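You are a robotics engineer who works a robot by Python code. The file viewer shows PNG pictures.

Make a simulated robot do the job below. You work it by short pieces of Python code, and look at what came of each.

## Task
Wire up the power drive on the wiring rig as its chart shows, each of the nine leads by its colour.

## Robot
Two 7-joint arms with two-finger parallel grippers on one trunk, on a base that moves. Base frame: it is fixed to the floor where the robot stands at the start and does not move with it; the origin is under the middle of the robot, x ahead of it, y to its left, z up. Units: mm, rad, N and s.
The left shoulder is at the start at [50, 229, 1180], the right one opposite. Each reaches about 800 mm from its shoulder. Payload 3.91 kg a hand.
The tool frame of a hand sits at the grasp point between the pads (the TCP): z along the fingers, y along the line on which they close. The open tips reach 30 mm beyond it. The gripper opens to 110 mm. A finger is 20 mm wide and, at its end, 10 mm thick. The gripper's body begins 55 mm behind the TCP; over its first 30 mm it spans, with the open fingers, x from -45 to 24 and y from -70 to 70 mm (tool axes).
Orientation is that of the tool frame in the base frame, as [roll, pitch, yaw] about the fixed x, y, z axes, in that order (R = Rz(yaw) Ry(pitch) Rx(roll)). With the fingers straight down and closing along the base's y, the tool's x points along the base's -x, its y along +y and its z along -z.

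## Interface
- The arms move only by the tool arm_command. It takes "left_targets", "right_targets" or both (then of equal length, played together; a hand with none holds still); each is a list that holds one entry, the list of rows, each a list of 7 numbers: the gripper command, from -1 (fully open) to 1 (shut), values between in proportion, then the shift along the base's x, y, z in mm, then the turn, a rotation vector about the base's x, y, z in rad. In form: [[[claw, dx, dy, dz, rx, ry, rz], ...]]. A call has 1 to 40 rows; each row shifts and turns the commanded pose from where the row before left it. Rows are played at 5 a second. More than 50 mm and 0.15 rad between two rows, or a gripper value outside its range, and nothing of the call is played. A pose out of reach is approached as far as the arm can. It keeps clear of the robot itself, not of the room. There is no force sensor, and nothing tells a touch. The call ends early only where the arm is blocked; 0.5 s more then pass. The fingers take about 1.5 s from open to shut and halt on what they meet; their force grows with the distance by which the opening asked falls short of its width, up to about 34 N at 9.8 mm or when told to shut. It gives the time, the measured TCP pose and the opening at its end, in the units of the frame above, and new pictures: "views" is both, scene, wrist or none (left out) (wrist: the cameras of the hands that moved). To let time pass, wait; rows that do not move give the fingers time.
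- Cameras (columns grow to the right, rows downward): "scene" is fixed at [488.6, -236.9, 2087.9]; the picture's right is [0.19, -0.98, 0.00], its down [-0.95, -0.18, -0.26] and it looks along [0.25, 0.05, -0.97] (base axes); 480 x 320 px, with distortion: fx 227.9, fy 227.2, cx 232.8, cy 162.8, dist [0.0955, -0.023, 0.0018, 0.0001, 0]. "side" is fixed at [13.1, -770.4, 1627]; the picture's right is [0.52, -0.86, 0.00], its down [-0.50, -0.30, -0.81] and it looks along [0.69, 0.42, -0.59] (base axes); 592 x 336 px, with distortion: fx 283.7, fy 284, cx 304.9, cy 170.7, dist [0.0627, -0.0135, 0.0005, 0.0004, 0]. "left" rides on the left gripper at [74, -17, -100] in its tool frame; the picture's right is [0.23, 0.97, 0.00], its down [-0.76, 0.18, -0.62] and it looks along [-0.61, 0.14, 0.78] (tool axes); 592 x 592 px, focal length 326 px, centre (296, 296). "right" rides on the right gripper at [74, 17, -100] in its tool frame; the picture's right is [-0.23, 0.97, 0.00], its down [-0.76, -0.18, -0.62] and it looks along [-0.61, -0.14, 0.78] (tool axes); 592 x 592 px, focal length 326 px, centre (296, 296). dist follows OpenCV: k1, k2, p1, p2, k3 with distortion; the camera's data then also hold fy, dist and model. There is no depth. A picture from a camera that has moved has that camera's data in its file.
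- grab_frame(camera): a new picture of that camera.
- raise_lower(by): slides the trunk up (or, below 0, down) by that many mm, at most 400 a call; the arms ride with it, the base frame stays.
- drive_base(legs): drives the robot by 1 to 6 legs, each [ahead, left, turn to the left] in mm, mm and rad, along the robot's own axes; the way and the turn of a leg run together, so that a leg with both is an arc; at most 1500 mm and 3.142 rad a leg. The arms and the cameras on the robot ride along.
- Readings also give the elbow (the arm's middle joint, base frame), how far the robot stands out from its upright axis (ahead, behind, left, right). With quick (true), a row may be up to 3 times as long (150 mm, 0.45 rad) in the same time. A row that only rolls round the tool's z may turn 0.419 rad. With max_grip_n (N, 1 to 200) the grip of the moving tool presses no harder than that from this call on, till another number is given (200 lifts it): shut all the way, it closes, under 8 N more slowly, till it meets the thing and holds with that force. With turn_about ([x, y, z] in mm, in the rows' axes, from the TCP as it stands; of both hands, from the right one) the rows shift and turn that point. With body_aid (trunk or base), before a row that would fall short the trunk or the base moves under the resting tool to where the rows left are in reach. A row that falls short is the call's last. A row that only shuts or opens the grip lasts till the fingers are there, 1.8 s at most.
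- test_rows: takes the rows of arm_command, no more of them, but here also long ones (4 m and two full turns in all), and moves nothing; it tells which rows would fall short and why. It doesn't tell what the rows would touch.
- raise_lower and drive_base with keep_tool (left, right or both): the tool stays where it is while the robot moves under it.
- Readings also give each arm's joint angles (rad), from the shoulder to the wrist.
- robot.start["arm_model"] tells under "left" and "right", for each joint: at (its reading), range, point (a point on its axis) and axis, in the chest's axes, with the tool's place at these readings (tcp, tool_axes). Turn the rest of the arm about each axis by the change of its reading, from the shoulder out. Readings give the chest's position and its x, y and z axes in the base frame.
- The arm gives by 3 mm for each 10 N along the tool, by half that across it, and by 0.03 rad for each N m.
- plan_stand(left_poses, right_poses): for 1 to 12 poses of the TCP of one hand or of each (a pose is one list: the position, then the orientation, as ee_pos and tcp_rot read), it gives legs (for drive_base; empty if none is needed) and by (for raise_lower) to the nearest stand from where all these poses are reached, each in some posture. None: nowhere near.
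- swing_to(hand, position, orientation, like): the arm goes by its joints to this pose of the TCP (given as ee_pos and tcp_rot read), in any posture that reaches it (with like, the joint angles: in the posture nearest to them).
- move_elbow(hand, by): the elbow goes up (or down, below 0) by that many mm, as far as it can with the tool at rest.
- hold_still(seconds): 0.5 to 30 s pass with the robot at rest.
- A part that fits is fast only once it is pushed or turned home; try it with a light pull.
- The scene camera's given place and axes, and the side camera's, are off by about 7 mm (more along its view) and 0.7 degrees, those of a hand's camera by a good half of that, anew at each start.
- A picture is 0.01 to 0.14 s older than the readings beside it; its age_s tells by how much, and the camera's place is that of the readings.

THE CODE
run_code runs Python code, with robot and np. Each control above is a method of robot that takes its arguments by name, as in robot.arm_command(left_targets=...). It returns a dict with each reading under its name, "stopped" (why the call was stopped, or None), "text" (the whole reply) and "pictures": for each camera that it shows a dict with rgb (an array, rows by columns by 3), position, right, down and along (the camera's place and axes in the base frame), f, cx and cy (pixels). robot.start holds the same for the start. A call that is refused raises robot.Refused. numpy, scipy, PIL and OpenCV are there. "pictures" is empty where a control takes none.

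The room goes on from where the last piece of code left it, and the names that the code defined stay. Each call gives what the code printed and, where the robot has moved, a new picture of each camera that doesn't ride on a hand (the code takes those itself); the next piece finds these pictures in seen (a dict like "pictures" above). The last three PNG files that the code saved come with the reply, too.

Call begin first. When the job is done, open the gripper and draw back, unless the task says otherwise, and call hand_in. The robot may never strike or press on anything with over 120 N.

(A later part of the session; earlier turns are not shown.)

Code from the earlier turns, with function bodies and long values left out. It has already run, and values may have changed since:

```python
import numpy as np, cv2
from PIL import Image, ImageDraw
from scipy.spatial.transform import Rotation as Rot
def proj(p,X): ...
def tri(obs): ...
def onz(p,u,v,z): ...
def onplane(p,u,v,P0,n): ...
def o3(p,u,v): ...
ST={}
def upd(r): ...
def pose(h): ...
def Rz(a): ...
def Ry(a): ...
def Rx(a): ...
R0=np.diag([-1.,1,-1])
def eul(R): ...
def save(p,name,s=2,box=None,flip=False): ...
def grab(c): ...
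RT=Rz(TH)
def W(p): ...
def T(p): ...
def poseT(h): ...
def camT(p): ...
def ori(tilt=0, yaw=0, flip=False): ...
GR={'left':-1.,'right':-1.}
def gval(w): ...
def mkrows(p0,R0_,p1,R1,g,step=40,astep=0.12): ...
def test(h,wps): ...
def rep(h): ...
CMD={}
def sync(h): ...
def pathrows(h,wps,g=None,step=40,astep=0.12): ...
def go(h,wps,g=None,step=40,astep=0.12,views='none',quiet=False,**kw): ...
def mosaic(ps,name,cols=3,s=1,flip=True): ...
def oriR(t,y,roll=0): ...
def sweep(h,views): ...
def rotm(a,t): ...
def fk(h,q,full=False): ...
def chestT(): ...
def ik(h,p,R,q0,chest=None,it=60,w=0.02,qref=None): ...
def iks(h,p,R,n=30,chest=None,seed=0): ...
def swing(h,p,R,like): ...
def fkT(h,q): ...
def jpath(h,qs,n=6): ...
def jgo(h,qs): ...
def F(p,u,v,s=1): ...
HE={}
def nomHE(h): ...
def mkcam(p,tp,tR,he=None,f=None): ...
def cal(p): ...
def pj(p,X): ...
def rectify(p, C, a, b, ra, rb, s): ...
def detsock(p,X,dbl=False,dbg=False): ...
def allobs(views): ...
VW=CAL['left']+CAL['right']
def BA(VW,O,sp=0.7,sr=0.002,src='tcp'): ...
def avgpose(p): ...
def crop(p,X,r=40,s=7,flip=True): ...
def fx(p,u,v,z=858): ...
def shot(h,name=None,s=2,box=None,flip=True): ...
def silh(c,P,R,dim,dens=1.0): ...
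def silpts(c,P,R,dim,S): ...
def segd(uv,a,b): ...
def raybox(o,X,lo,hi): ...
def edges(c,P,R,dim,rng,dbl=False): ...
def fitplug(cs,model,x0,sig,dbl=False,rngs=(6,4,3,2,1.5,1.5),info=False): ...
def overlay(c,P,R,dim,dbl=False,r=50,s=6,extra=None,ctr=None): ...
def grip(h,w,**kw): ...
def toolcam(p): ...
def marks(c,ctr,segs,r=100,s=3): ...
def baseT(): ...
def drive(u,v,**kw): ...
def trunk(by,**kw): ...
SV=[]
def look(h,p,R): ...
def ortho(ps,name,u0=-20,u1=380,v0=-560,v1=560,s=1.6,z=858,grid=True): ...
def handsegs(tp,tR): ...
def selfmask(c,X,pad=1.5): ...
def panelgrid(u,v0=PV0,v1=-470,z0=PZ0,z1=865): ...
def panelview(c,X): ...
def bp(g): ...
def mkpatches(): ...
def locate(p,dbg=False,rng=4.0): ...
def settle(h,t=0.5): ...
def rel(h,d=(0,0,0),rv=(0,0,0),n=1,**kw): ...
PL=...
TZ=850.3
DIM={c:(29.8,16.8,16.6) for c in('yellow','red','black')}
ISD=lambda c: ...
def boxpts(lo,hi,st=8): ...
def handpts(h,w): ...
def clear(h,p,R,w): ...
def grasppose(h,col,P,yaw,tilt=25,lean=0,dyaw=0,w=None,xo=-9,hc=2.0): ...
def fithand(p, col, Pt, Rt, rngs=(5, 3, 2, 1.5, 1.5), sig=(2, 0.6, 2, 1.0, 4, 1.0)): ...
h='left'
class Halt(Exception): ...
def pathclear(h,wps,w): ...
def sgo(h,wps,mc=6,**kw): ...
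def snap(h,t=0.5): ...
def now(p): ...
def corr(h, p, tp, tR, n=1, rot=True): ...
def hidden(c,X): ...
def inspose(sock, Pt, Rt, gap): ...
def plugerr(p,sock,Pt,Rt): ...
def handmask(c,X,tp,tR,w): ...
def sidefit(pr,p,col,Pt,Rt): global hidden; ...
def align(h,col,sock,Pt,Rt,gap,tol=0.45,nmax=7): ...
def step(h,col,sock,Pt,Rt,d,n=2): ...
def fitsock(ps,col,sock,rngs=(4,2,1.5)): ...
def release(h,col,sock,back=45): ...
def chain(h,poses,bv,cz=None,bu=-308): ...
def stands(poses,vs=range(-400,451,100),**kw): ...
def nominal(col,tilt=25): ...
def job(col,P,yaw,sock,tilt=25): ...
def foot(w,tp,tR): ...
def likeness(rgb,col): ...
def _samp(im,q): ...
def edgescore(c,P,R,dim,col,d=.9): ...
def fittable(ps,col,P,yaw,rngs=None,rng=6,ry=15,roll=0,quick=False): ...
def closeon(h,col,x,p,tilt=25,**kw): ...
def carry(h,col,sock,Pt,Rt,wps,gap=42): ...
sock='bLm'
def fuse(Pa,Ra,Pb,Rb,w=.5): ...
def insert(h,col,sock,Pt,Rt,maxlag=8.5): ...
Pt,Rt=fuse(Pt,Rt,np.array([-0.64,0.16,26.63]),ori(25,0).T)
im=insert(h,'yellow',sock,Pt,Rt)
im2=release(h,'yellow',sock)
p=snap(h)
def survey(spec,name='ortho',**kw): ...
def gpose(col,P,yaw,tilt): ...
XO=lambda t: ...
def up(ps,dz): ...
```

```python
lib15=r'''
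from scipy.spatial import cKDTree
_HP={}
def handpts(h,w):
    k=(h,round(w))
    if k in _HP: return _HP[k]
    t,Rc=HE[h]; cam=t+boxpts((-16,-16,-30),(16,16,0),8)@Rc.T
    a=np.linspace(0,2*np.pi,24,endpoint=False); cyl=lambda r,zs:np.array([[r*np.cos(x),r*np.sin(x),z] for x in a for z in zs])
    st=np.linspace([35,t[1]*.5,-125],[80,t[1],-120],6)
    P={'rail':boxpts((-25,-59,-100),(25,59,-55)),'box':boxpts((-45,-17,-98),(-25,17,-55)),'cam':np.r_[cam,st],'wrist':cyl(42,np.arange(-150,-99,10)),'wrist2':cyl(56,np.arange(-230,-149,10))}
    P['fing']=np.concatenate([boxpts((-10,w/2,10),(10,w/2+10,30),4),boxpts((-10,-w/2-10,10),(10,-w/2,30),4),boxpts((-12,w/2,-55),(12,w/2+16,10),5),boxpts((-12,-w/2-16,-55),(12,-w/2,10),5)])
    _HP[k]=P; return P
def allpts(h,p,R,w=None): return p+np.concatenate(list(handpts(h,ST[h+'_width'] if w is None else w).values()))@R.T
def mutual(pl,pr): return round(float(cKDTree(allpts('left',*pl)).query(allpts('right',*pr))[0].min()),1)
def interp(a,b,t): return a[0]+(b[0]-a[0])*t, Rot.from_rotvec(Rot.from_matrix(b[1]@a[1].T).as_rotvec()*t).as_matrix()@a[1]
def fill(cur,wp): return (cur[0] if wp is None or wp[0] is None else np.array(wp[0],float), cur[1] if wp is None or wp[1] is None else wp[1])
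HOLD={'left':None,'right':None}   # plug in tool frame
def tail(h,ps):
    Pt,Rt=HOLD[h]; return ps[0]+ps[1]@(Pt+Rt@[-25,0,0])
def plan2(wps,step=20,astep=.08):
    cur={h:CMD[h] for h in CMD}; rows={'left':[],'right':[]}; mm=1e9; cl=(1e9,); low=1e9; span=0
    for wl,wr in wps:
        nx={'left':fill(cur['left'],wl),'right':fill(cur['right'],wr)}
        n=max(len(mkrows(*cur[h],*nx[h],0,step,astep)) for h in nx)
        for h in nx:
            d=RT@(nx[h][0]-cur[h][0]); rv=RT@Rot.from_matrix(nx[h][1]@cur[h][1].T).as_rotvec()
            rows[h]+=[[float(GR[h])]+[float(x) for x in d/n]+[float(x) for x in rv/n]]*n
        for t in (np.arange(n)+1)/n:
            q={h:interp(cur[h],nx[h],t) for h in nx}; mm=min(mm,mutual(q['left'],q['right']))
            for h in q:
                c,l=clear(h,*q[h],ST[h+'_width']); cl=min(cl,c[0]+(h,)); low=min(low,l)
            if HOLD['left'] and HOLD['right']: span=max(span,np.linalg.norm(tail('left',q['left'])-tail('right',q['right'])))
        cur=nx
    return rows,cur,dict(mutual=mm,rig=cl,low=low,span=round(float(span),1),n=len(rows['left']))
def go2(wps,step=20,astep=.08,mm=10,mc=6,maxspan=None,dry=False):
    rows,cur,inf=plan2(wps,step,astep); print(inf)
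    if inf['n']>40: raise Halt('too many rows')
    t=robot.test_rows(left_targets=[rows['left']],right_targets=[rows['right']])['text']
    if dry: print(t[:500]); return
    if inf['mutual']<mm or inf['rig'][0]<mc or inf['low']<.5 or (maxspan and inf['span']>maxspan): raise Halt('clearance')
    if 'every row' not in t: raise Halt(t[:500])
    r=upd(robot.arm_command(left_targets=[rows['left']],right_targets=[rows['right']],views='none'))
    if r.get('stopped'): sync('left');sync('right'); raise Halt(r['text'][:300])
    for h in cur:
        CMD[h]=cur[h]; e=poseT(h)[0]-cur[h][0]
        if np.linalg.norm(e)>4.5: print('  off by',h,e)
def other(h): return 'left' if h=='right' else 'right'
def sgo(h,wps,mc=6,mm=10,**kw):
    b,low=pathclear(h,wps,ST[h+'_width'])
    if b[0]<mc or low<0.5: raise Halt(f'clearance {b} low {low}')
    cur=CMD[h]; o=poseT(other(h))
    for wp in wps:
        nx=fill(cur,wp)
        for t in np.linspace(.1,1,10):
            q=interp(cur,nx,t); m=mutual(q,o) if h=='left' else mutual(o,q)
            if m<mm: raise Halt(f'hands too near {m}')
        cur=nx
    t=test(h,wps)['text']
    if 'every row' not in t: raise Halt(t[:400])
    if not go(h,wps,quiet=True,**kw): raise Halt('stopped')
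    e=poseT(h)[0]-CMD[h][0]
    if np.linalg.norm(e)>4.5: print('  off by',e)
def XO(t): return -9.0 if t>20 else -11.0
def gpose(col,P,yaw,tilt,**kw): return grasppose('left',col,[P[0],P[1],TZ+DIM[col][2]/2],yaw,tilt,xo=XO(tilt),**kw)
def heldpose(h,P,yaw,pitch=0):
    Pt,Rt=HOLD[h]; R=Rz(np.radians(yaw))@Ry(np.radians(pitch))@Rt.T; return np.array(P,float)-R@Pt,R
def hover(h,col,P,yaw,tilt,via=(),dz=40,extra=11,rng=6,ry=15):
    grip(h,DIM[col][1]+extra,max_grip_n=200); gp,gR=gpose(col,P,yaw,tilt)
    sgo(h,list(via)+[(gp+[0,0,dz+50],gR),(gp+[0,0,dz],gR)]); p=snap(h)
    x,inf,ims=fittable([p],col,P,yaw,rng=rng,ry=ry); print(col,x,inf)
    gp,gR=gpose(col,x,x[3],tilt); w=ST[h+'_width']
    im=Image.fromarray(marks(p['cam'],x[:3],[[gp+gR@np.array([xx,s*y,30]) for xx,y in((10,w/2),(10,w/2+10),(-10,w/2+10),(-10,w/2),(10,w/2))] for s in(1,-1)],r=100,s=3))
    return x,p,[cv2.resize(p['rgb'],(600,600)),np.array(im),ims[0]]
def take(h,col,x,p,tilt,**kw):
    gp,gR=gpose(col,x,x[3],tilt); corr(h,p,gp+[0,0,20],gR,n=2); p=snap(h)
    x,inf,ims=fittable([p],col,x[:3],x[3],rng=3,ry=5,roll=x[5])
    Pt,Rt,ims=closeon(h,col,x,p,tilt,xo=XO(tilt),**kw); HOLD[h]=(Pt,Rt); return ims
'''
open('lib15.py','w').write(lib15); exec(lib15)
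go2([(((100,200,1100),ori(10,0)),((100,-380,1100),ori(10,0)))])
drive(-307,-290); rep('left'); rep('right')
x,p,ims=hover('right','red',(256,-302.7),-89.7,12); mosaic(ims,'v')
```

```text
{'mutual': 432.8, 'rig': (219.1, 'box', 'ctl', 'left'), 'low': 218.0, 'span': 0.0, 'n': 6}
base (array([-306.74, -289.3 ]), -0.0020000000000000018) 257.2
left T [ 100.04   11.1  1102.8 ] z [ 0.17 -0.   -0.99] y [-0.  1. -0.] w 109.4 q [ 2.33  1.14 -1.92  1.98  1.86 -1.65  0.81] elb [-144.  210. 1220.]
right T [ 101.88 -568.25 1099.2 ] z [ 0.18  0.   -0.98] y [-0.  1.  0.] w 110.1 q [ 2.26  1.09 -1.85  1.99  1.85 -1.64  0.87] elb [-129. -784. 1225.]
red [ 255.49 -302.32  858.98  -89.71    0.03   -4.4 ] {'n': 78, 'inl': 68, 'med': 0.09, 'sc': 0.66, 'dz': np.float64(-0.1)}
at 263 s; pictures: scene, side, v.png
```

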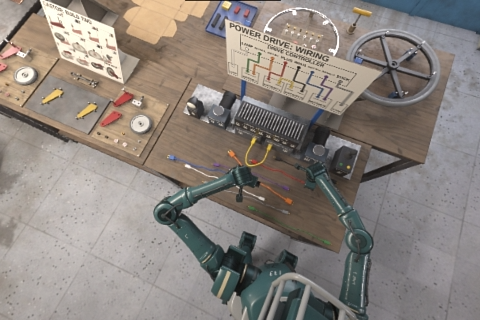

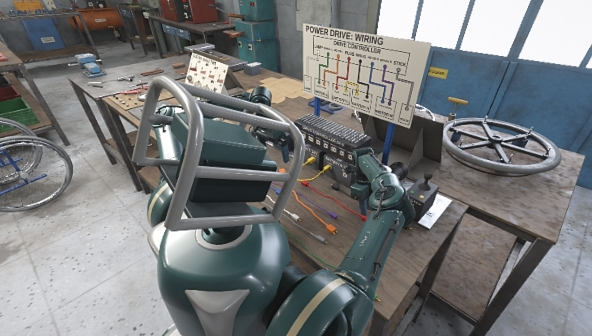

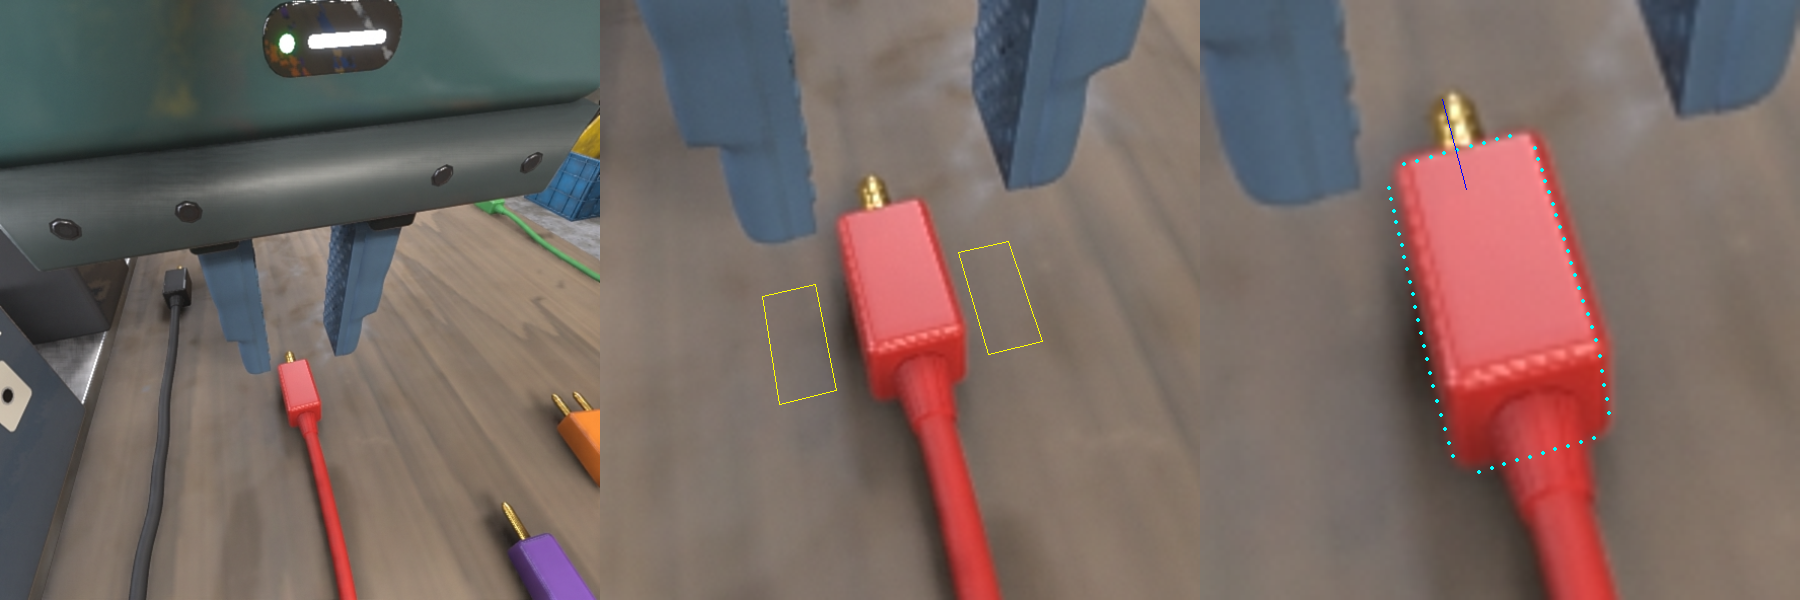

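```python
lib16=r'''
CDIR={'yellow':(1,.8,-1.8),'red':(2,-1,-1),'orange':(1.2,-.1,-1.1),'blue':(-1,-.2,1.2),'purple':(.2,-1,.8),'green':(-1,2,-1)}
EM={'col':None,'mode':'chroma'}
def edges(c,P,R,dim,rng,dbl=False):
    S=silh(c,P,R,dim); uv,n2,X=silpts(c,P,R,dim,S); L=dim[0]; sc=c['f']/((P-c['position'])@c['along'])
    ok=(uv.min(1)>rng+2)&(uv.max(1)<589-rng)&~hidden(c,X)
    for y in((-5.5,5.5) if dbl else (0,)):
        ok&=segd(uv,pj(c,P+R@[L/2,y,0]),pj(c,P+R@[L/2+12,y,0]))>3.2*sc+1
    ok&=segd(uv,pj(c,P+R@[-L/2,0,0]),pj(c,P+R@[-L/2-30,0,0]))>(5.2 if dim[1]>15 else 4.2)*sc+1
    S,uv,n2=S[ok],uv[ok],n2[ok]
    if len(S)==0: return S,uv,n2,np.zeros(0)
    ts=np.arange(-rng-1.5,rng+1.51,.25); q=(uv[:,None]+ts[None,:,None]*n2[:,None]).astype(np.float32)
    im=c['rgb'].astype(np.float32); tg=np.c_[-n2[:,1],n2[:,0]].astype(np.float32)[:,None]
    pr=sum(cv2.remap(im,*(q+k*tg).transpose(2,0,1).copy(),cv2.INTER_CUBIC) for k in(-1,0,1))/3
    col=EM['col']
    if col in CDIR and EM['mode']=='chroma':
        d=np.array(CDIR[col],float); d/=np.linalg.norm(d); ch=pr@d; g=ch[:,:-6]-ch[:,6:]; tt=ts[3:-3]; lo,full=6,25
    else:
        g=np.linalg.norm(pr[:,4:]-pr[:,:-4],axis=2); tt=ts[2:-2]; lo,full=10,50
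        if col=='white': g=(pr[:,:-4]-pr[:,4:]).sum(2)/3**.5
        if col=='black': lo,full=5,25
    k=np.argmax(g*np.exp(-.5*(tt/(rng*.8))**2),1); t=np.zeros(len(k)); st=np.zeros(len(k))
    for i,kk in enumerate(k):
        while 0<kk<len(tt)-1 and max(g[i,kk-1],g[i,kk+1])>g[i,kk]: kk+=1 if g[i,kk+1]>g[i,kk-1] else -1
        if 0<kk<len(tt)-1:
            a,b,d=g[i,kk-1:kk+2]; t[i]=tt[kk]+.25*.5*(a-d)/min(a-2*b+d,-1e-6); st[i]=b
    ok=st>lo
    return S[ok],(uv+t[:,None]*n2)[ok],n2[ok],np.clip(st[ok]/full,0,1)
def _wrap(f):
    def g(ps,col,*a,**k):
        EM['col']=col; return f(ps,col,*a,**k)
    return g
'''
open('lib16.py','w').write(lib16); exec(lib16)
fittable=_wrap(fittable); fithand=_wrap(fithand); fitsock=_wrap(fitsock)
ims=[]
for mode in('grad','chroma'):
    EM['mode']=mode; x,inf,im=fittable([p],'red',(256,-302.7),-89.7); print(mode,x,inf); ims+=im
for mode in('grad','chroma'):
  EM['mode']=mode
  for nm in('yellowR','redL','redR','orangeL','purpleL'):
    u,v,y=PL[nm]; col=nm[:-1]; EM['col']=col; x0=[u,v,850.2+DIM[col][2]/2,y,*DIM[col]]
    mod=lambda x:(x[:3],Rz(np.radians(x[3])),x[4:7])
    cs=[q['cam'] for q in VW+SV if 25<pj(q['cam'],x0[:3]).min() and pj(q['cam'],x0[:3]).max()<567 and 50<(x0[:3]-q['cam']['position'])@q['cam']['along']<450 and not selfmask(q['cam'],np.array([x0[:3]],float))[0]]
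    xx,inf=fitplug(cs,mod,x0,[5,5,2,10,1,2,2],ISD(col),rngs=(5,3,2,1.5,1.5)); print(mode,nm,len(cs),xx,'bottom',round(xx[2]-xx[6]/2,2),inf['inl'],inf['n'],inf['med'])
mosaic(ims,'v',cols=2)
```

```text
grad [ 255.5  -302.26  859.05  -89.7     0.13   -4.42] {'n': 77, 'inl': 67, 'med': 0.09, 'sc': 0.66, 'dz': np.float64(-0.1)}
chroma [ 254.79 -302.77  859.06  -89.68   -1.02    0.51] {'n': 86, 'inl': 84, 'med': 0.1, 'sc': 0.81, 'dz': np.float64(0.2)}
grad yellowR 11 [299.6  -23.35 858.94 -87.46  29.87  16.9   16.18] bottom 850.85 619 680 0.14
grad redL 10 [255.16   7.59 858.63  90.05  29.65  16.23  17.45] bottom 849.9 638 758 0.21
grad redR 8 [ 256.04 -302.7   858.85  -89.7    29.59   16.87   16.55] bottom 850.57 395 447 0.18
grad orangeL 8 [247.78 139.97 857.54  65.31  29.95  21.87  14.52] bottom 850.27 374 457 0.12
grad purpleL 5 [175.98 197.76 856.95  88.75  29.25  12.72  13.79] bottom 850.05 127 219 0.39
chroma yellowR 11 [299.65 -23.35 858.82 -87.51  29.91  16.59  16.64] bottom 850.5 639 682 0.17
chroma redL 10 [255.23   7.65 858.62  90.16  29.73  16.69  16.38] bottom 850.44 709 752 0.18
chroma redR 8 [ 256.07 -302.82  858.81  -89.84   29.77   16.46   16.58] bottom 850.52 411 445 0.17
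chroma orangeL 8 [247.75 139.94 857.72  65.29  29.91  21.9   14.59] bottom 850.43 372 457 0.17
chroma purpleL 5 [175.58 197.69 856.91  89.28  29.46  13.71  13.62] bottom 850.09 168 225 0.21
at 263 s; pictures: v.png
```

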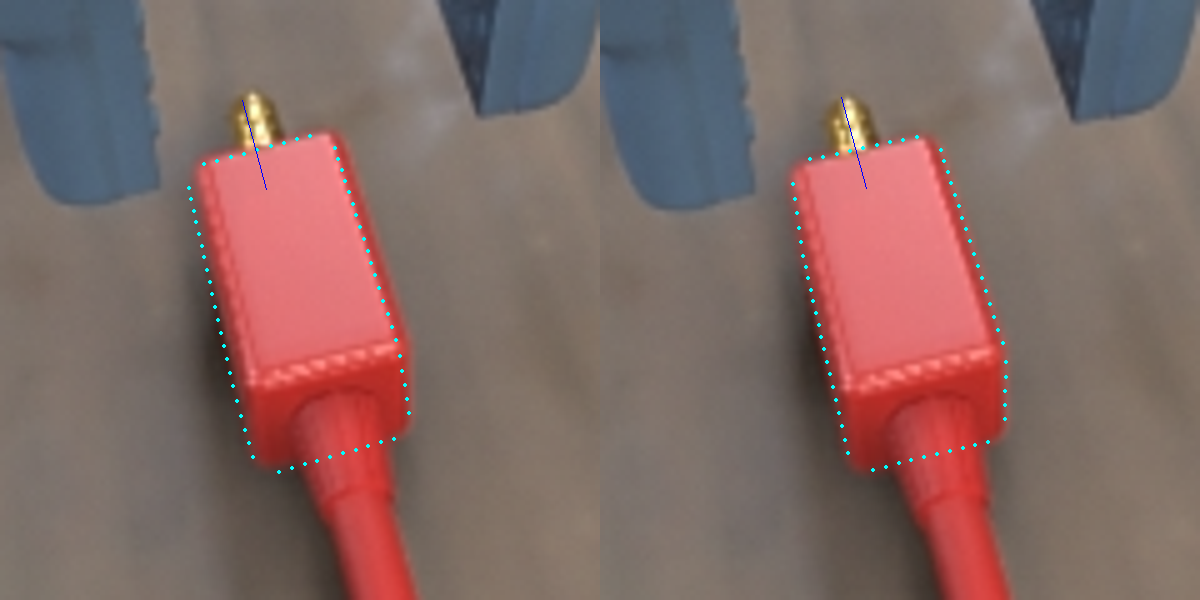

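```python
for c in('yellow','red','black'): DIM[c]=(29.8,16.6,16.6)
DIM.update({c:(29.9,21.9,14.6) for c in('orange','blue')}); DIM.update({c:(29.8,13.8,13.8) for c in('purple','white','grey','green')})
ims=take('right','red',x,p,12)
cp,cR=CMD['right']; sgo('right',[(cp+[0,0,2.5],None),(cp+[0,-130,2.5],None)],step=12); rep('right')
p=snap('right'); Pt,Rt,xx,inf,im=fithand(p,'red',*HOLD['right']); print(xx,inf['inl'],inf['n'])
print(mutual(gpose('red',(255,-122),90,25),CMD['right']),mutual(up(gpose('red',(255,-122),90,25),40),CMD['right']),mutual(up(gpose('red',(255,-122),90,25),90),CMD['right']))
mosaic(ims+[im],'v')
```

```text
table [ 256.8  -301.89  859.2   -89.38   -0.87    0.79] {'n': 93, 'inl': 89, 'med': 0.12, 'sc': 0.76, 'dz': np.float64(0.3)}
at [ 0.03 -0.16  0.29]
width 15.8 hand [-3.19 -0.04 26.23] [ 1.38 -0.04 -0.14 -0.21 -1.61  0.13] 53 53
right T [ 256.52 -423.32  885.7 ] z [-0.   -0.2  -0.98] y [ 1.    0.01 -0.01] w 15.8 q [ 1.74  0.23 -2.11  1.14  1.81 -1.36  2.39] elb [  44. -569. 1171.]
[ 0.44 -0.1  -0.5  -0.13 -0.68  0.22] 52 53
21.9 11.4 42.2
at 272 s; pictures: scene, side, v.png
```

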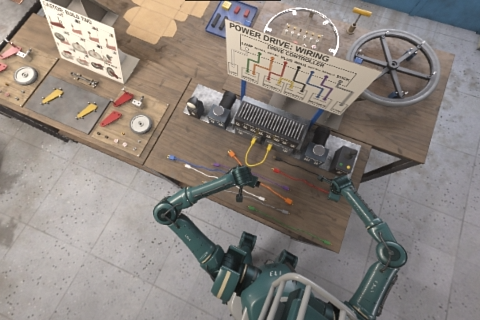

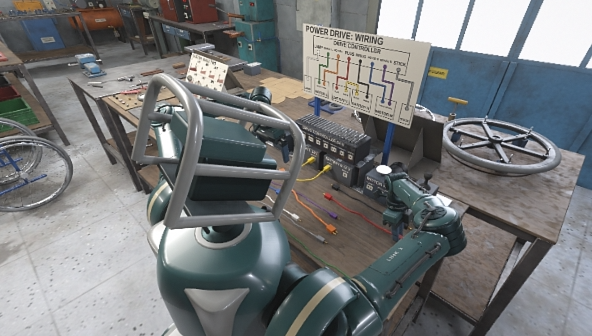

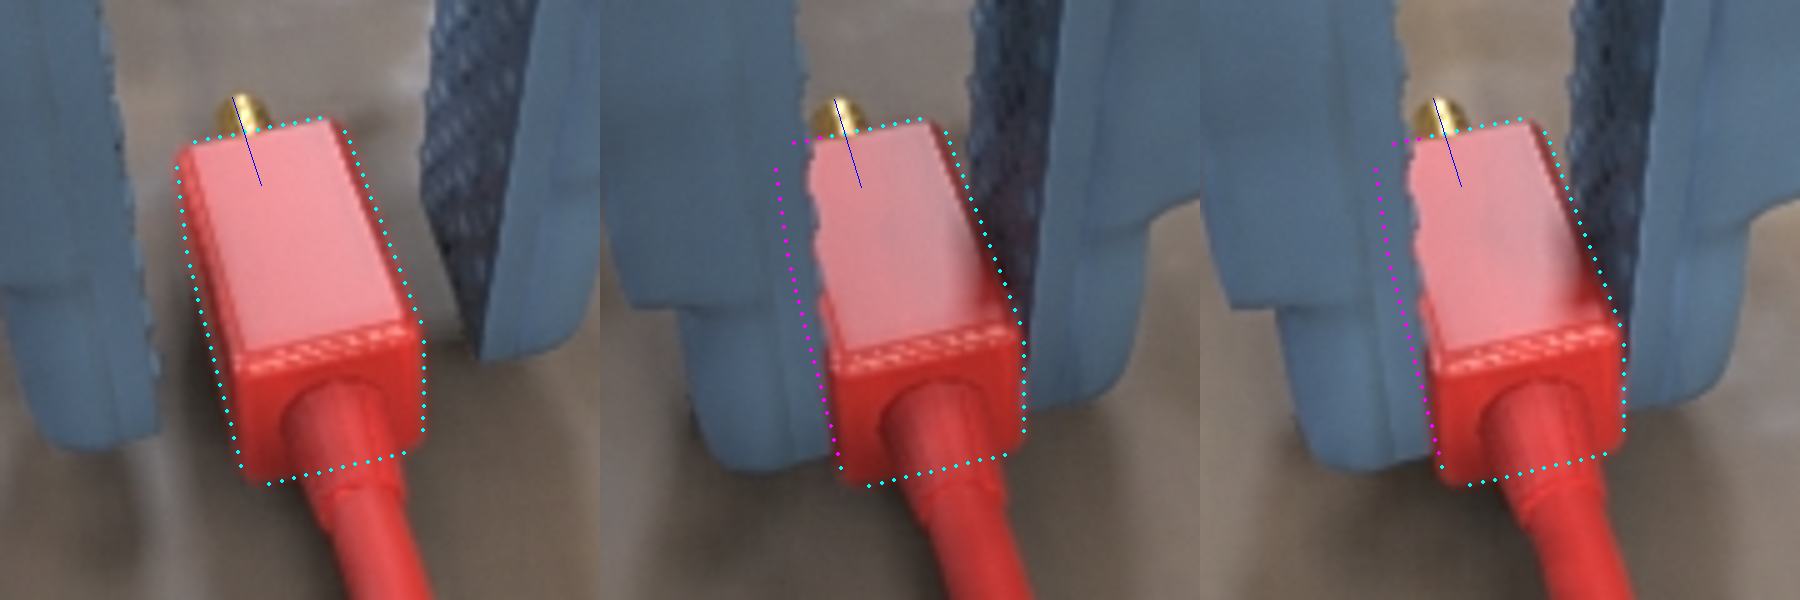

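```python
TIGHT=(.25,.4,.25,.5,.3,.5)
def closeon(h,col,x,p,tilt=25,**kw):
    gp,gR=grasppose(h,col,[x[0],x[1],TZ+DIM[col][2]/2],x[3],tilt,w=ST[h+'_width'],**kw)
    c,low=clear(h,gp,gR,ST[h+'_width'])
    if c[0][0]<5: raise Halt(str(c))
    corr(h,p,gp+[0,0,3.5],gR,n=4); p=snap(h)
    x,inf,ims=fittable([p],col,x[:3],x[3],rng=3,ry=5,roll=x[5]); print('table',x,inf)
    gp,gR=grasppose(h,col,[x[0],x[1],TZ+DIM[col][2]/2],x[3],tilt,w=ST[h+'_width'],**kw)
    corr(h,p,gp+[0,0,.2],gR,n=2); p=snap(h)
    x,inf,ims=fittable([p],col,x[:3],x[3],rng=3,ry=5,roll=x[5]); print('at',now(p)[0]-gp,x,inf['inl'],inf['n'])
    tp,tR=now(p); Pt=tR.T@(x[:3]-tp); Pt[1]=0; Rp=tR.T@Rz(np.radians(x[3]))@Ry(np.radians(x[4]*.6)); Rt=Ry(np.arctan2(-Rp[2,0],-Rp[0,0]))@R0 
    Rt=ori(np.degrees(np.arctan2(Rp[2,0],-Rp[0,0])),0).T
    w=grip(h,0,max_grip_n=200); p2=snap(h)
    Pt2,Rt2,x2,inf2,im2=fithand(p2,col,Pt,Rt,sig=TIGHT); print('width',w,'hand',Pt2,'tilt',np.degrees(np.arctan2(Rt2[2,0],-Rt2[0,0])).round(1),x2,inf2['inl'],inf2['n'])
    return Pt2,Rt2,[ims[0],im2]
Pt,Rt=HOLD['right']; Rt=ori(12.4,0).T; Pt=Pt-Rt@[1.38,-.04,-.14]
Pt,Rt,xx,inf,im=fithand(p,'red',Pt,Rt,sig=TIGHT); print(Pt,xx,inf['inl'],inf['n'],np.degrees(np.arctan2(Rt[2,0],-Rt[0,0]))); HOLD['right']=(Pt,Rt)
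def hover(h,col,P,yaw,tilt,via=(),dz=40,extra=11,rng=6,ry=15,fwd=0):
    grip(h,DIM[col][1]+extra,max_grip_n=200); gp,gR=gpose(col,P,yaw,tilt); f=Rz(np.radians(yaw))@[fwd,0,0]
    sgo(h,list(via)+[(gp+[0,0,dz+50]+f,gR),(gp+[0,0,dz]+f,gR)]); p=snap(h)
    x,inf,ims=fittable([p],col,P,yaw,rng=rng,ry=ry); print(col,x,inf)
    gp,gR=gpose(col,x,x[3],tilt); w=ST[h+'_width']
    im=Image.fromarray(marks(p['cam'],x[:3],[[gp+gR@np.array([xx,s*y,30]) for xx,y in((10,w/2),(10,w/2+10),(-10,w/2+10),(-10,w/2),(10,w/2))] for s in(1,-1)],r=100,s=3))
    return x,p,[cv2.resize(p['rgb'],(600,600)),np.array(im),ims[0]]
x,p,ims=hover('left','red',(255.5,-121),90,25,via=[((200,-90,1060),ori(20,60))],fwd=10,dz=30); mosaic(ims,'v'); rep('left')
print(mutual(gpose('red',x,x[3],25),poseT('right')),mutual(up(gpose('red',x,x[3],25),20),poseT('right')))
```

```text
[-2.15  0.15 25.62] [ 0.23  0.15  0.23  0.14 -0.06 -0.35] 43 54 12.342645570297643
red [ 256.98 -121.47  859.2    89.9     1.09    0.52] {'n': 94, 'inl': 90, 'med': 0.15, 'sc': 0.72, 'dz': np.float64(0.3)}
left T [ 254.93 -124.48  913.4 ] z [ 0.    0.42 -0.91] y [-1.  0. -0.] w 27.7 q [ 1.8   0.2  -2.15  1.15  1.72 -1.52  2.43] elb [  42.  -14. 1186.]
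22.1 12.8
at 277 s; pictures: scene, side, v.png
```

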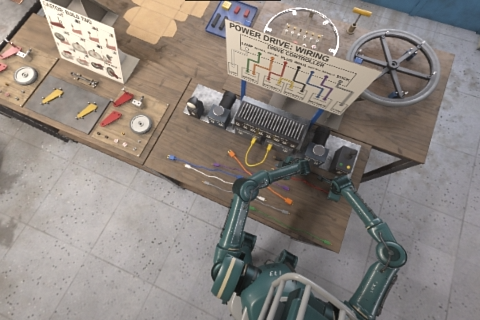

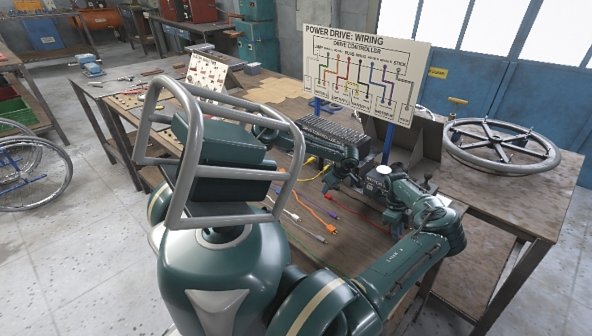

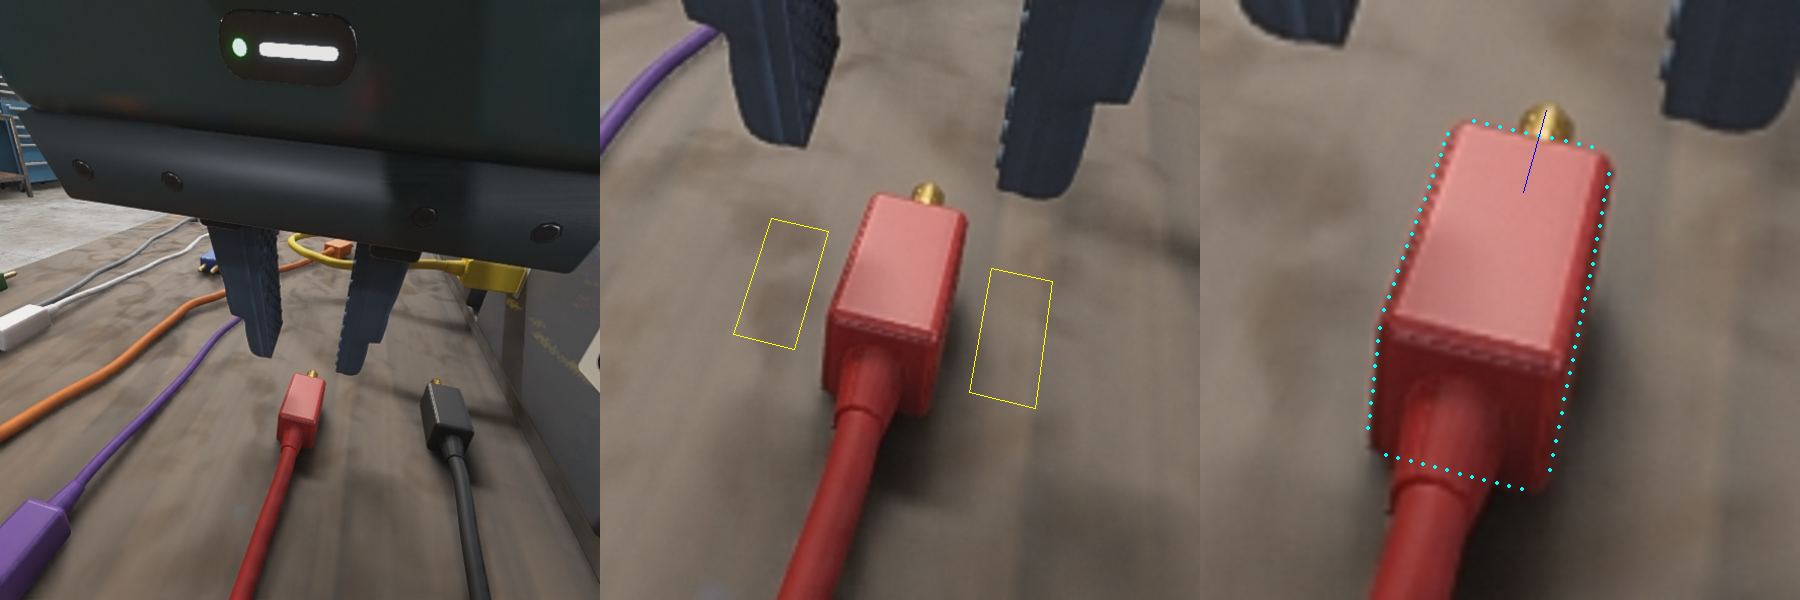

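```python
def take(h,col,x,p,tilt,skip=False,**kw):
    if not skip:
        gp,gR=gpose(col,x,x[3],tilt); corr(h,p,gp+[0,0,20],gR,n=2); p=snap(h)
        x,inf,ims=fittable([p],col,x[:3],x[3],rng=3,ry=5,roll=x[5])
    Pt,Rt,ims=closeon(h,col,x,p,tilt,xo=XO(tilt),**kw); HOLD[h]=(Pt,Rt); return ims
ims=take('left','red',x,p,25,skip=True); mosaic(ims,'v',cols=2)
def plugnow(h):
    Pt,Rt=HOLD[h]; p,R=CMD[h]; Rp=R@Rt; return p+R@Pt,np.degrees(np.arctan2(Rp[1,0],Rp[0,0]))
def arc(phi,Lc,u,v,zl,zr,slack=0):
    f=np.radians(phi); c=Lc*np.sinc(f/np.pi)-slack; c=np.sqrt(c*c-(zl-zr)**2)
    return (heldpose('left',(u+25*np.sin(f),v+c/2+25*np.cos(f),zl),90-phi),heldpose('right',(u+25*np.sin(f),v-c/2-25*np.cos(f),zr),-90+phi))
Lc=np.linalg.norm(tail('left',CMD['left'])-tail('right',CMD['right'])); print(Lc,plugnow('left'),plugnow('right'))
vc=(plugnow('left')[0][1]+plugnow('right')[0][1])/2
wps=[arc(0,Lc,250,vc,900,912),arc(0,Lc,235,vc,950,1010),arc(30,Lc,220,vc,960,1030),arc(60,Lc,205,vc,970,1030),arc(90,Lc,190,vc,980,1030,-10)]
for k in range(1,6): go2(wps[:k],dry=True,astep=.1)
```

```text
table [ 257.   -119.8   858.81   89.69    0.13    1.16] {'n': 85, 'inl': 67, 'med': 0.22, 'sc': 0.66, 'dz': np.float64(0.0)}
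at [ 0.1  -0.69 -0.28] [ 257.09 -120.95  858.89   89.21   -0.26   -0.5 ] 83 88
width 15.5 hand [-0.38  0.39 27.47] tilt 24.9 [-0.17  0.39 -0.17 -0.09  0.01 -0.04] 48 52
259.95706081125246 (array([ 256.64, -121.49,  860.3 ]), np.float64(89.74748680677153)) (array([ 257.75, -431.44,  861.02]), np.float64(-89.60664193739662))
{'mutual': 23.8, 'rig': (48.3, 'rail', 'stick', 'right'), 'low': 16.5, 'span': 260.0, 'n': 3}
every row is in reach
{'mutual': 19.8, 'rig': (48.3, 'rail', 'stick', 'right'), 'low': 16.5, 'span': 260.0, 'n': 8}
every row is in reach
{'mutual': 11.9, 'rig': (48.3, 'rail', 'stick', 'right'), 'low': 16.5, 'span': 260.0, 'n': 14}
every row is in reach
{'mutual': 11.9, 'rig': (48.3, 'rail', 'stick', 'right'), 'low': 16.5, 'span': 260.0, 'n': 20}
every row is in reach
{'mutual': 11.9, 'rig': (48.3, 'rail', 'stick', 'right'), 'low': 16.5, 'span': 260.0, 'n': 26}
every row is in reach
at 281 s; pictures: scene, side, v.png
```

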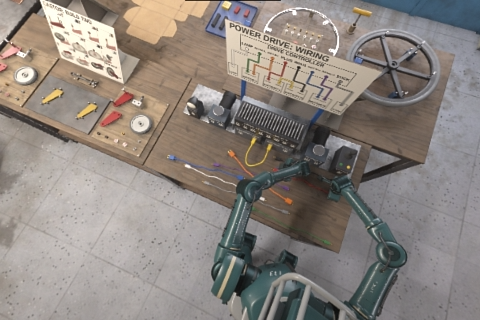

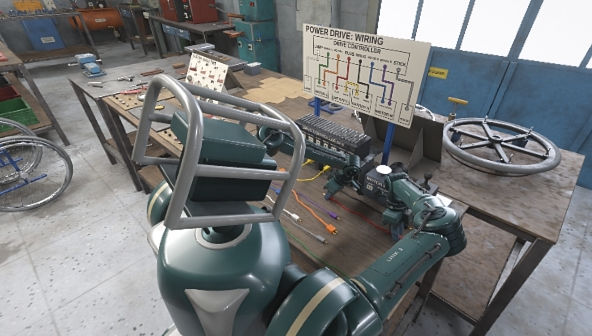

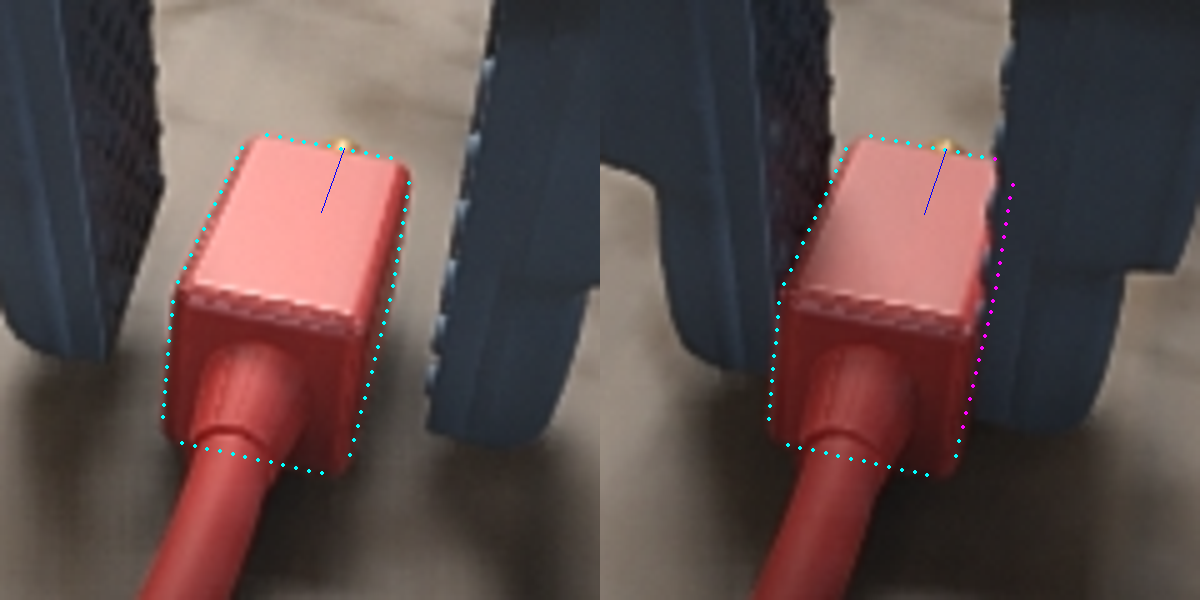

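```python
def arc(phi,Lc,u,v,zl,zr,slack=0,pitch=0):
    f=np.radians(phi); c=Lc*np.sinc(f/np.pi)-slack; c=np.sqrt(c*c-(zl-zr)**2)
    return (heldpose('left',(u+25*np.sin(f),v+c/2+25*np.cos(f),zl),90-phi,pitch),heldpose('right',(u+25*np.sin(f),v-c/2-25*np.cos(f),zr),-90+phi,pitch))
wps=[arc(0,Lc,250,vc,900,905,1,5),arc(0,Lc,235,vc,955,985,5,12),arc(30,Lc,220,vc,965,1005,5,12),arc(60,Lc,205,vc,975,1020,0,6),arc(90,Lc,190,vc,980,1030,-10)]
go2(wps,astep=.09); rep('left'); rep('right')
pl=snap('left'); pr=snap('right'); ims=[]
for hh,p in(('left',pl),('right',pr)):
    Pt,Rt,xx,inf,im=fithand(p,'red',*HOLD[hh],sig=TIGHT); print(hh,xx,inf['inl'],inf['n']); ims+=[cv2.resize(p['rgb'],(600,600)),im]
mosaic(ims,'v',cols=4,s=.75)
```

```text
{'mutual': 27.9, 'rig': (48.3, 'rail', 'stick', 'right'), 'low': 16.8, 'span': 259.7, 'n': 26}
left T [ 202.65 -193.52 1002.3 ] z [ 0.42 -0.   -0.91] y [ 0.  1. -0.] w 15.5 q [ 2.02  0.51 -1.97  1.82  1.49 -1.19  1.33] elb [  -2.   73. 1242.]
right T [ 206.47 -359.12 1054.7 ] z [ 0.21 -0.   -0.98] y [-0.    1.   -0.01] w 15.8 q [ 2.01  0.38 -1.81  1.53  1.78 -1.43  1.1 ] elb [  13. -619. 1250.]
left [-0.03  0.09  0.01 -0.06 -0.06  0.25] 49 52
right [ 0.08 -0.08  0.08  0.02 -0.06 -0.42] 46 54
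at 288 s; pictures: scene, side, v.png
```

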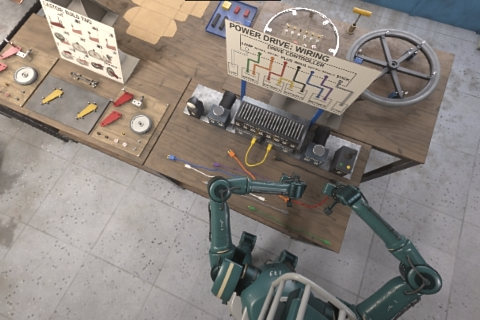

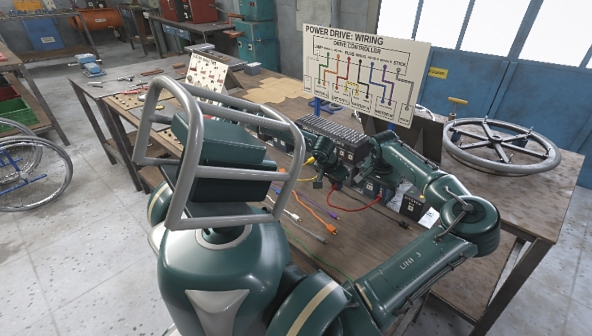

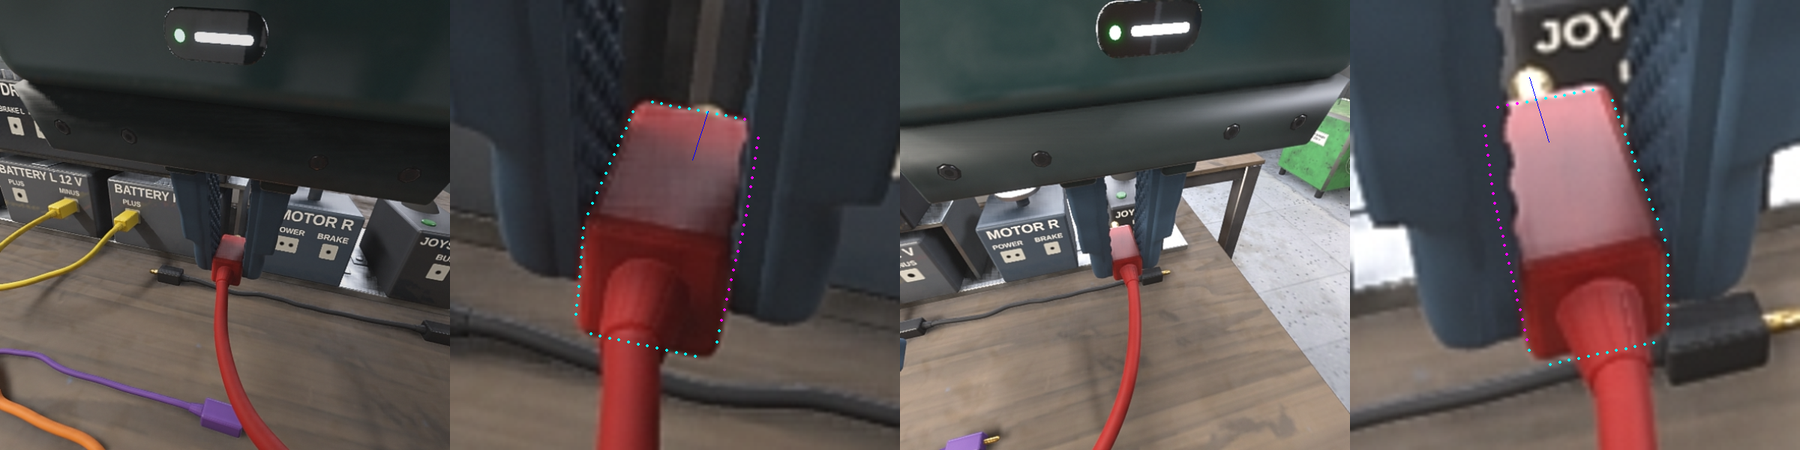

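```python
drive(-307,125)
def prep(h,col,sock,gap=42):
    p=snap(h); Pt,Rt,x,inf,im=fithand(p,col,*HOLD[h],sig=TIGHT)
    print('hand',x,inf['inl'],inf['n'],plugerr(p,sock,Pt,Rt),p['inf']['n'],ST[h+'_width'])
    return (Pt,Rt),p,[cv2.resize(p['rgb'],(600,600)),im]
wps=[(heldpose('left',(240,145,960),0),heldpose('right',(240,-20,1020),0)),(inspose('bLp',*HOLD['left'],42),heldpose('right',(300,-15,1015),0))]
go2(wps,maxspan=200); rep('left'); rep('right')
hd,p,ims=prep('left','red','bLp'); mosaic(ims,'v',cols=2,s=1.3)
print(mutual(inspose('bLp',*HOLD['left'],0),CMD['right']))
```

```text
base (array([-310.79,  126.71]), 0.011999999999999983) 291.8
{'mutual': 43.2, 'rig': (47.0, 'box', 'ctl', 'right'), 'low': 54.8, 'span': 185.3, 'n': 10}
left T [292.31 138.35 937.7 ] z [ 0.42  0.01 -0.91] y [-0.01  1.    0.01] w 15.5 q [ 1.76  0.11 -1.95  1.22  1.47 -1.11  1.17] elb [  42.  374. 1180.]
right T [ 292.3   -14.88 1041.7 ] z [ 0.21 -0.   -0.98] y [-0.01  1.   -0.  ] w 15.8 q [ 1.9   0.42 -1.82  1.2   1.74 -1.42  0.76] elb [  21. -206. 1217.]
hand [-0.09  0.03 -0.1  -0.18  0.02  0.07] 36 47 {'gap': 42.44, 'tip': array([0.14, 0.02]), 'front': array([0.09, 0.01]), 'rpy': array([ 0. , -0. ,  0.2])} 47 15.5
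38.3
at 295 s; pictures: scene, side, v.png
```

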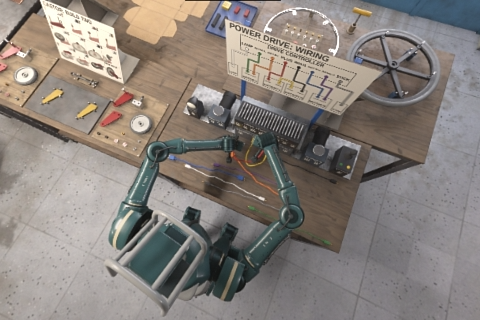

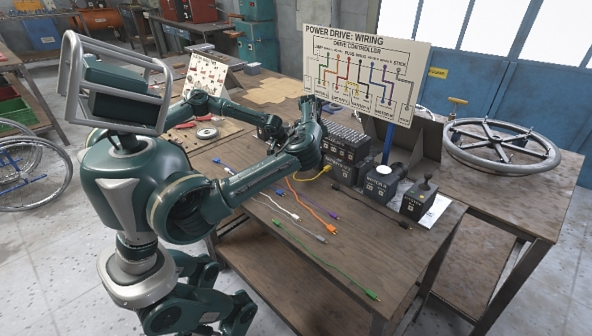

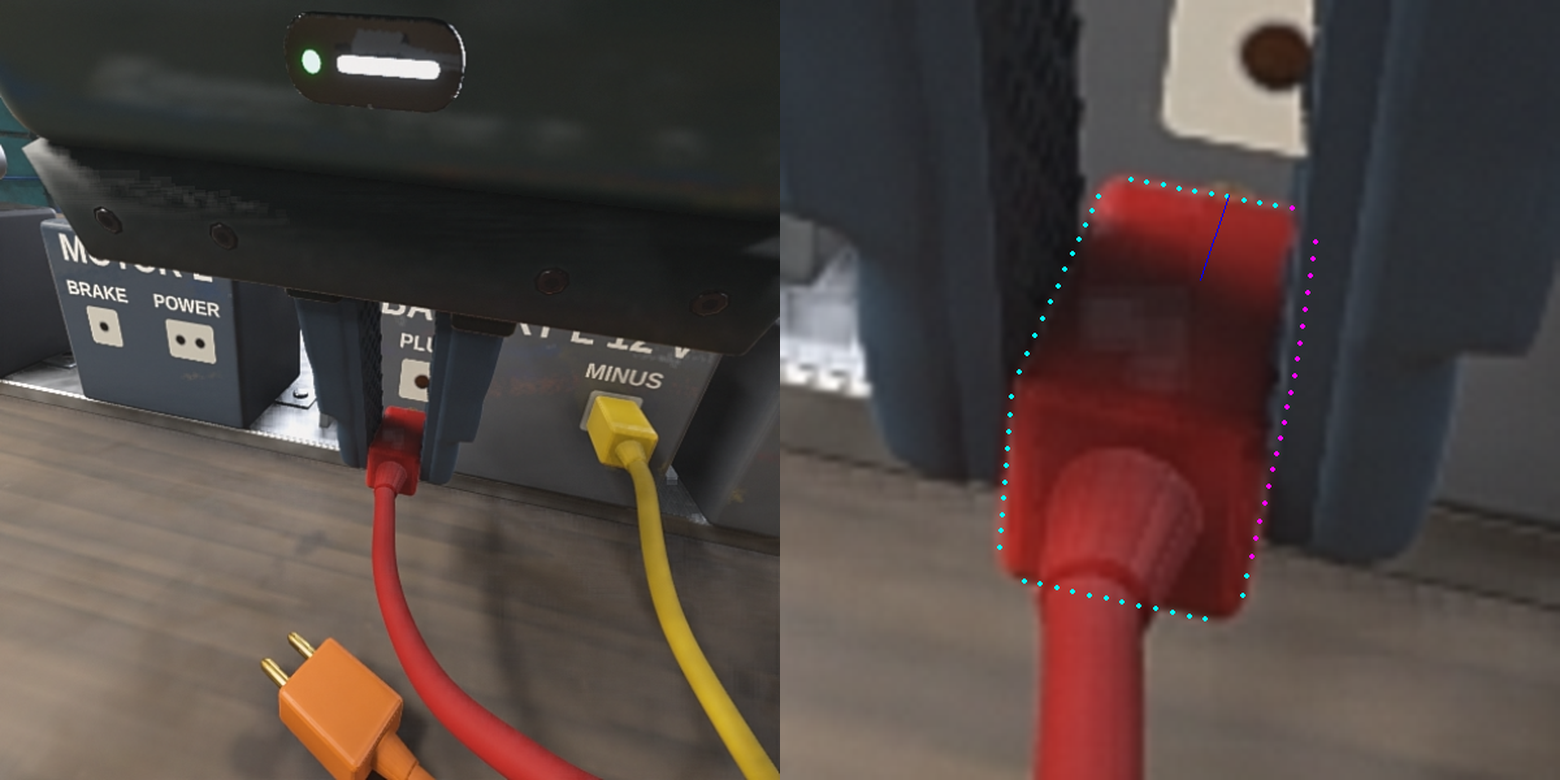

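```python
def step(h,col,sock,Pt,Rt,d,n=2):
    ok=rel(h,d,n=n); p=snap(h); P5,R5,x5,inf5,im5=fithand(p,col,Pt,Rt,rngs=(3,2,1.5),sig=(.6,.4,.6,.5,.6,.5)); e=plugerr(p,sock,Pt,Rt)
    print(f"{d[0]:5.1f} gap {e['gap']:6.2f} tip {e['tip']} rpy {e['rpy']} slip {x5[[0,2,4]]} lag {(now(p)[0]-CMD[h][0]).round(1)} n {p['inf']['n']}")
    if not ok: raise Halt('stopped')
    return p,im5
def plugin(h,col,sock,hd=None):
    Pt,Rt=hd or HOLD[h]; im=insert(h,col,sock,Pt,Rt); im2=release(h,col,sock); HOLD[h]=None
    p=snap(h); x,inf,ims=fitsock([p],col,sock); print('after',x,inf['inl'],inf['n'])
    mosaic([im,im2,cv2.resize(p['rgb'],(600,600))],'v',cols=3)
plugin('left','red','bLp',hd)
cp,cR=CMD['left']; sgo('left',[(cp+[-30,60,40],None),((200,330,1080),ori(15,0))])
```

```text
{'gap': 42.35, 'tip': array([0.3 , 0.07]), 'front': array([0.24, 0.06]), 'rpy': array([ 0. , -0. ,  0.2])} 47
   {'gap': 16.56, 'tip': array([-0.01, -0.46]), 'front': array([-0.05, -0.47]), 'rpy': array([ 0. , -0.1,  0.2])} 85
   {'gap': 17.5, 'tip': array([-0.54, -0.48]), 'front': array([-0.58, -0.5 ]), 'rpy': array([ 0. , -0.1,  0.2])} 83
   {'gap': 17.46, 'tip': array([-0.44,  0.55]), 'front': array([-0.47,  0.54]), 'rpy': array([-0. , -0. ,  0.2])} 83
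   {'gap': 17.82, 'tip': array([ 0.6 , -0.61]), 'front': array([ 0.56, -0.63]), 'rpy': array([ 0. , -0.1,  0.2])} 86
   {'gap': 16.91, 'tip': array([ 0.91, -0.76]), 'front': array([ 0.87, -0.78]), 'rpy': array([ 0. , -0.1,  0.2])} 86
   {'gap': 17.24, 'tip': array([-0.8 ,  0.67]), 'front': array([-0.83,  0.65]), 'rpy': array([ 0. , -0.1,  0.1])} 83
  6.5 gap  11.21 tip [0.24 0.16] rpy [ 0.  -0.   0.2] slip [-0.09 -0.01  0.1 ] lag [-0.5  0.  -0.5] n 101
  4.0 gap   7.19 tip [0.23 0.17] rpy [0.  0.2 0.2] slip [-0.13 -0.01  0.06] lag [-0.4  0.  -0.3] n 102
  6.0 gap   4.42 tip [0.2  0.13] rpy [0.  0.6 0.1] slip [-0.1 -0.   0.1] lag [-3.4  0.1 -0.1] n 98
  2.0 gap   2.10 tip [0.2  0.12] rpy [0.  0.4 0.1] slip [-0.15 -0.01  0.01] lag [-3.2  0.  -0.3] n 101
  2.0 gap   0.52 tip [0.21 0.11] rpy [-0.   0.5  0.1] slip [-0.14 -0.01  0.03] lag [-3.6  0.1 -0.2] n 110
  2.0 gap  -0.06 tip [0.21 0.08] rpy [-0.   0.6 -0. ] slip [-0.11 -0.01  0.05] lag [-4.9  0.1 -0.1] n 108
  2.0 gap  -0.09 tip [0.19 0.06] rpy [0.1 0.9 0. ] slip [-0.17  0.01 -0.01] lag [-6.8  0.1  0. ] n 109
 -8.0 gap  -0.12 tip [0.2  0.17] rpy [-0.2 -0.2 -0.1] slip [-0.16 -0.02 -0.02] lag [ 0.7  0.2 -0.6] n 110
pull: moved -0.03 at -1.1
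  1.4 gap  -0.09 tip [0.21 0.13] rpy [-0.   0.1 -0. ] slip [-0.17 -0.01 -0.02] lag [-0.5  0.2 -0.4] n 109
seated [ 0.02  0.03  0.07 -0.7  -0.18 -0.27] 69 76
after [ 0.1   0.16  0.02 -0.78  0.35  0.15] 68 76
at 319 s; pictures: scene, side, v.png
```

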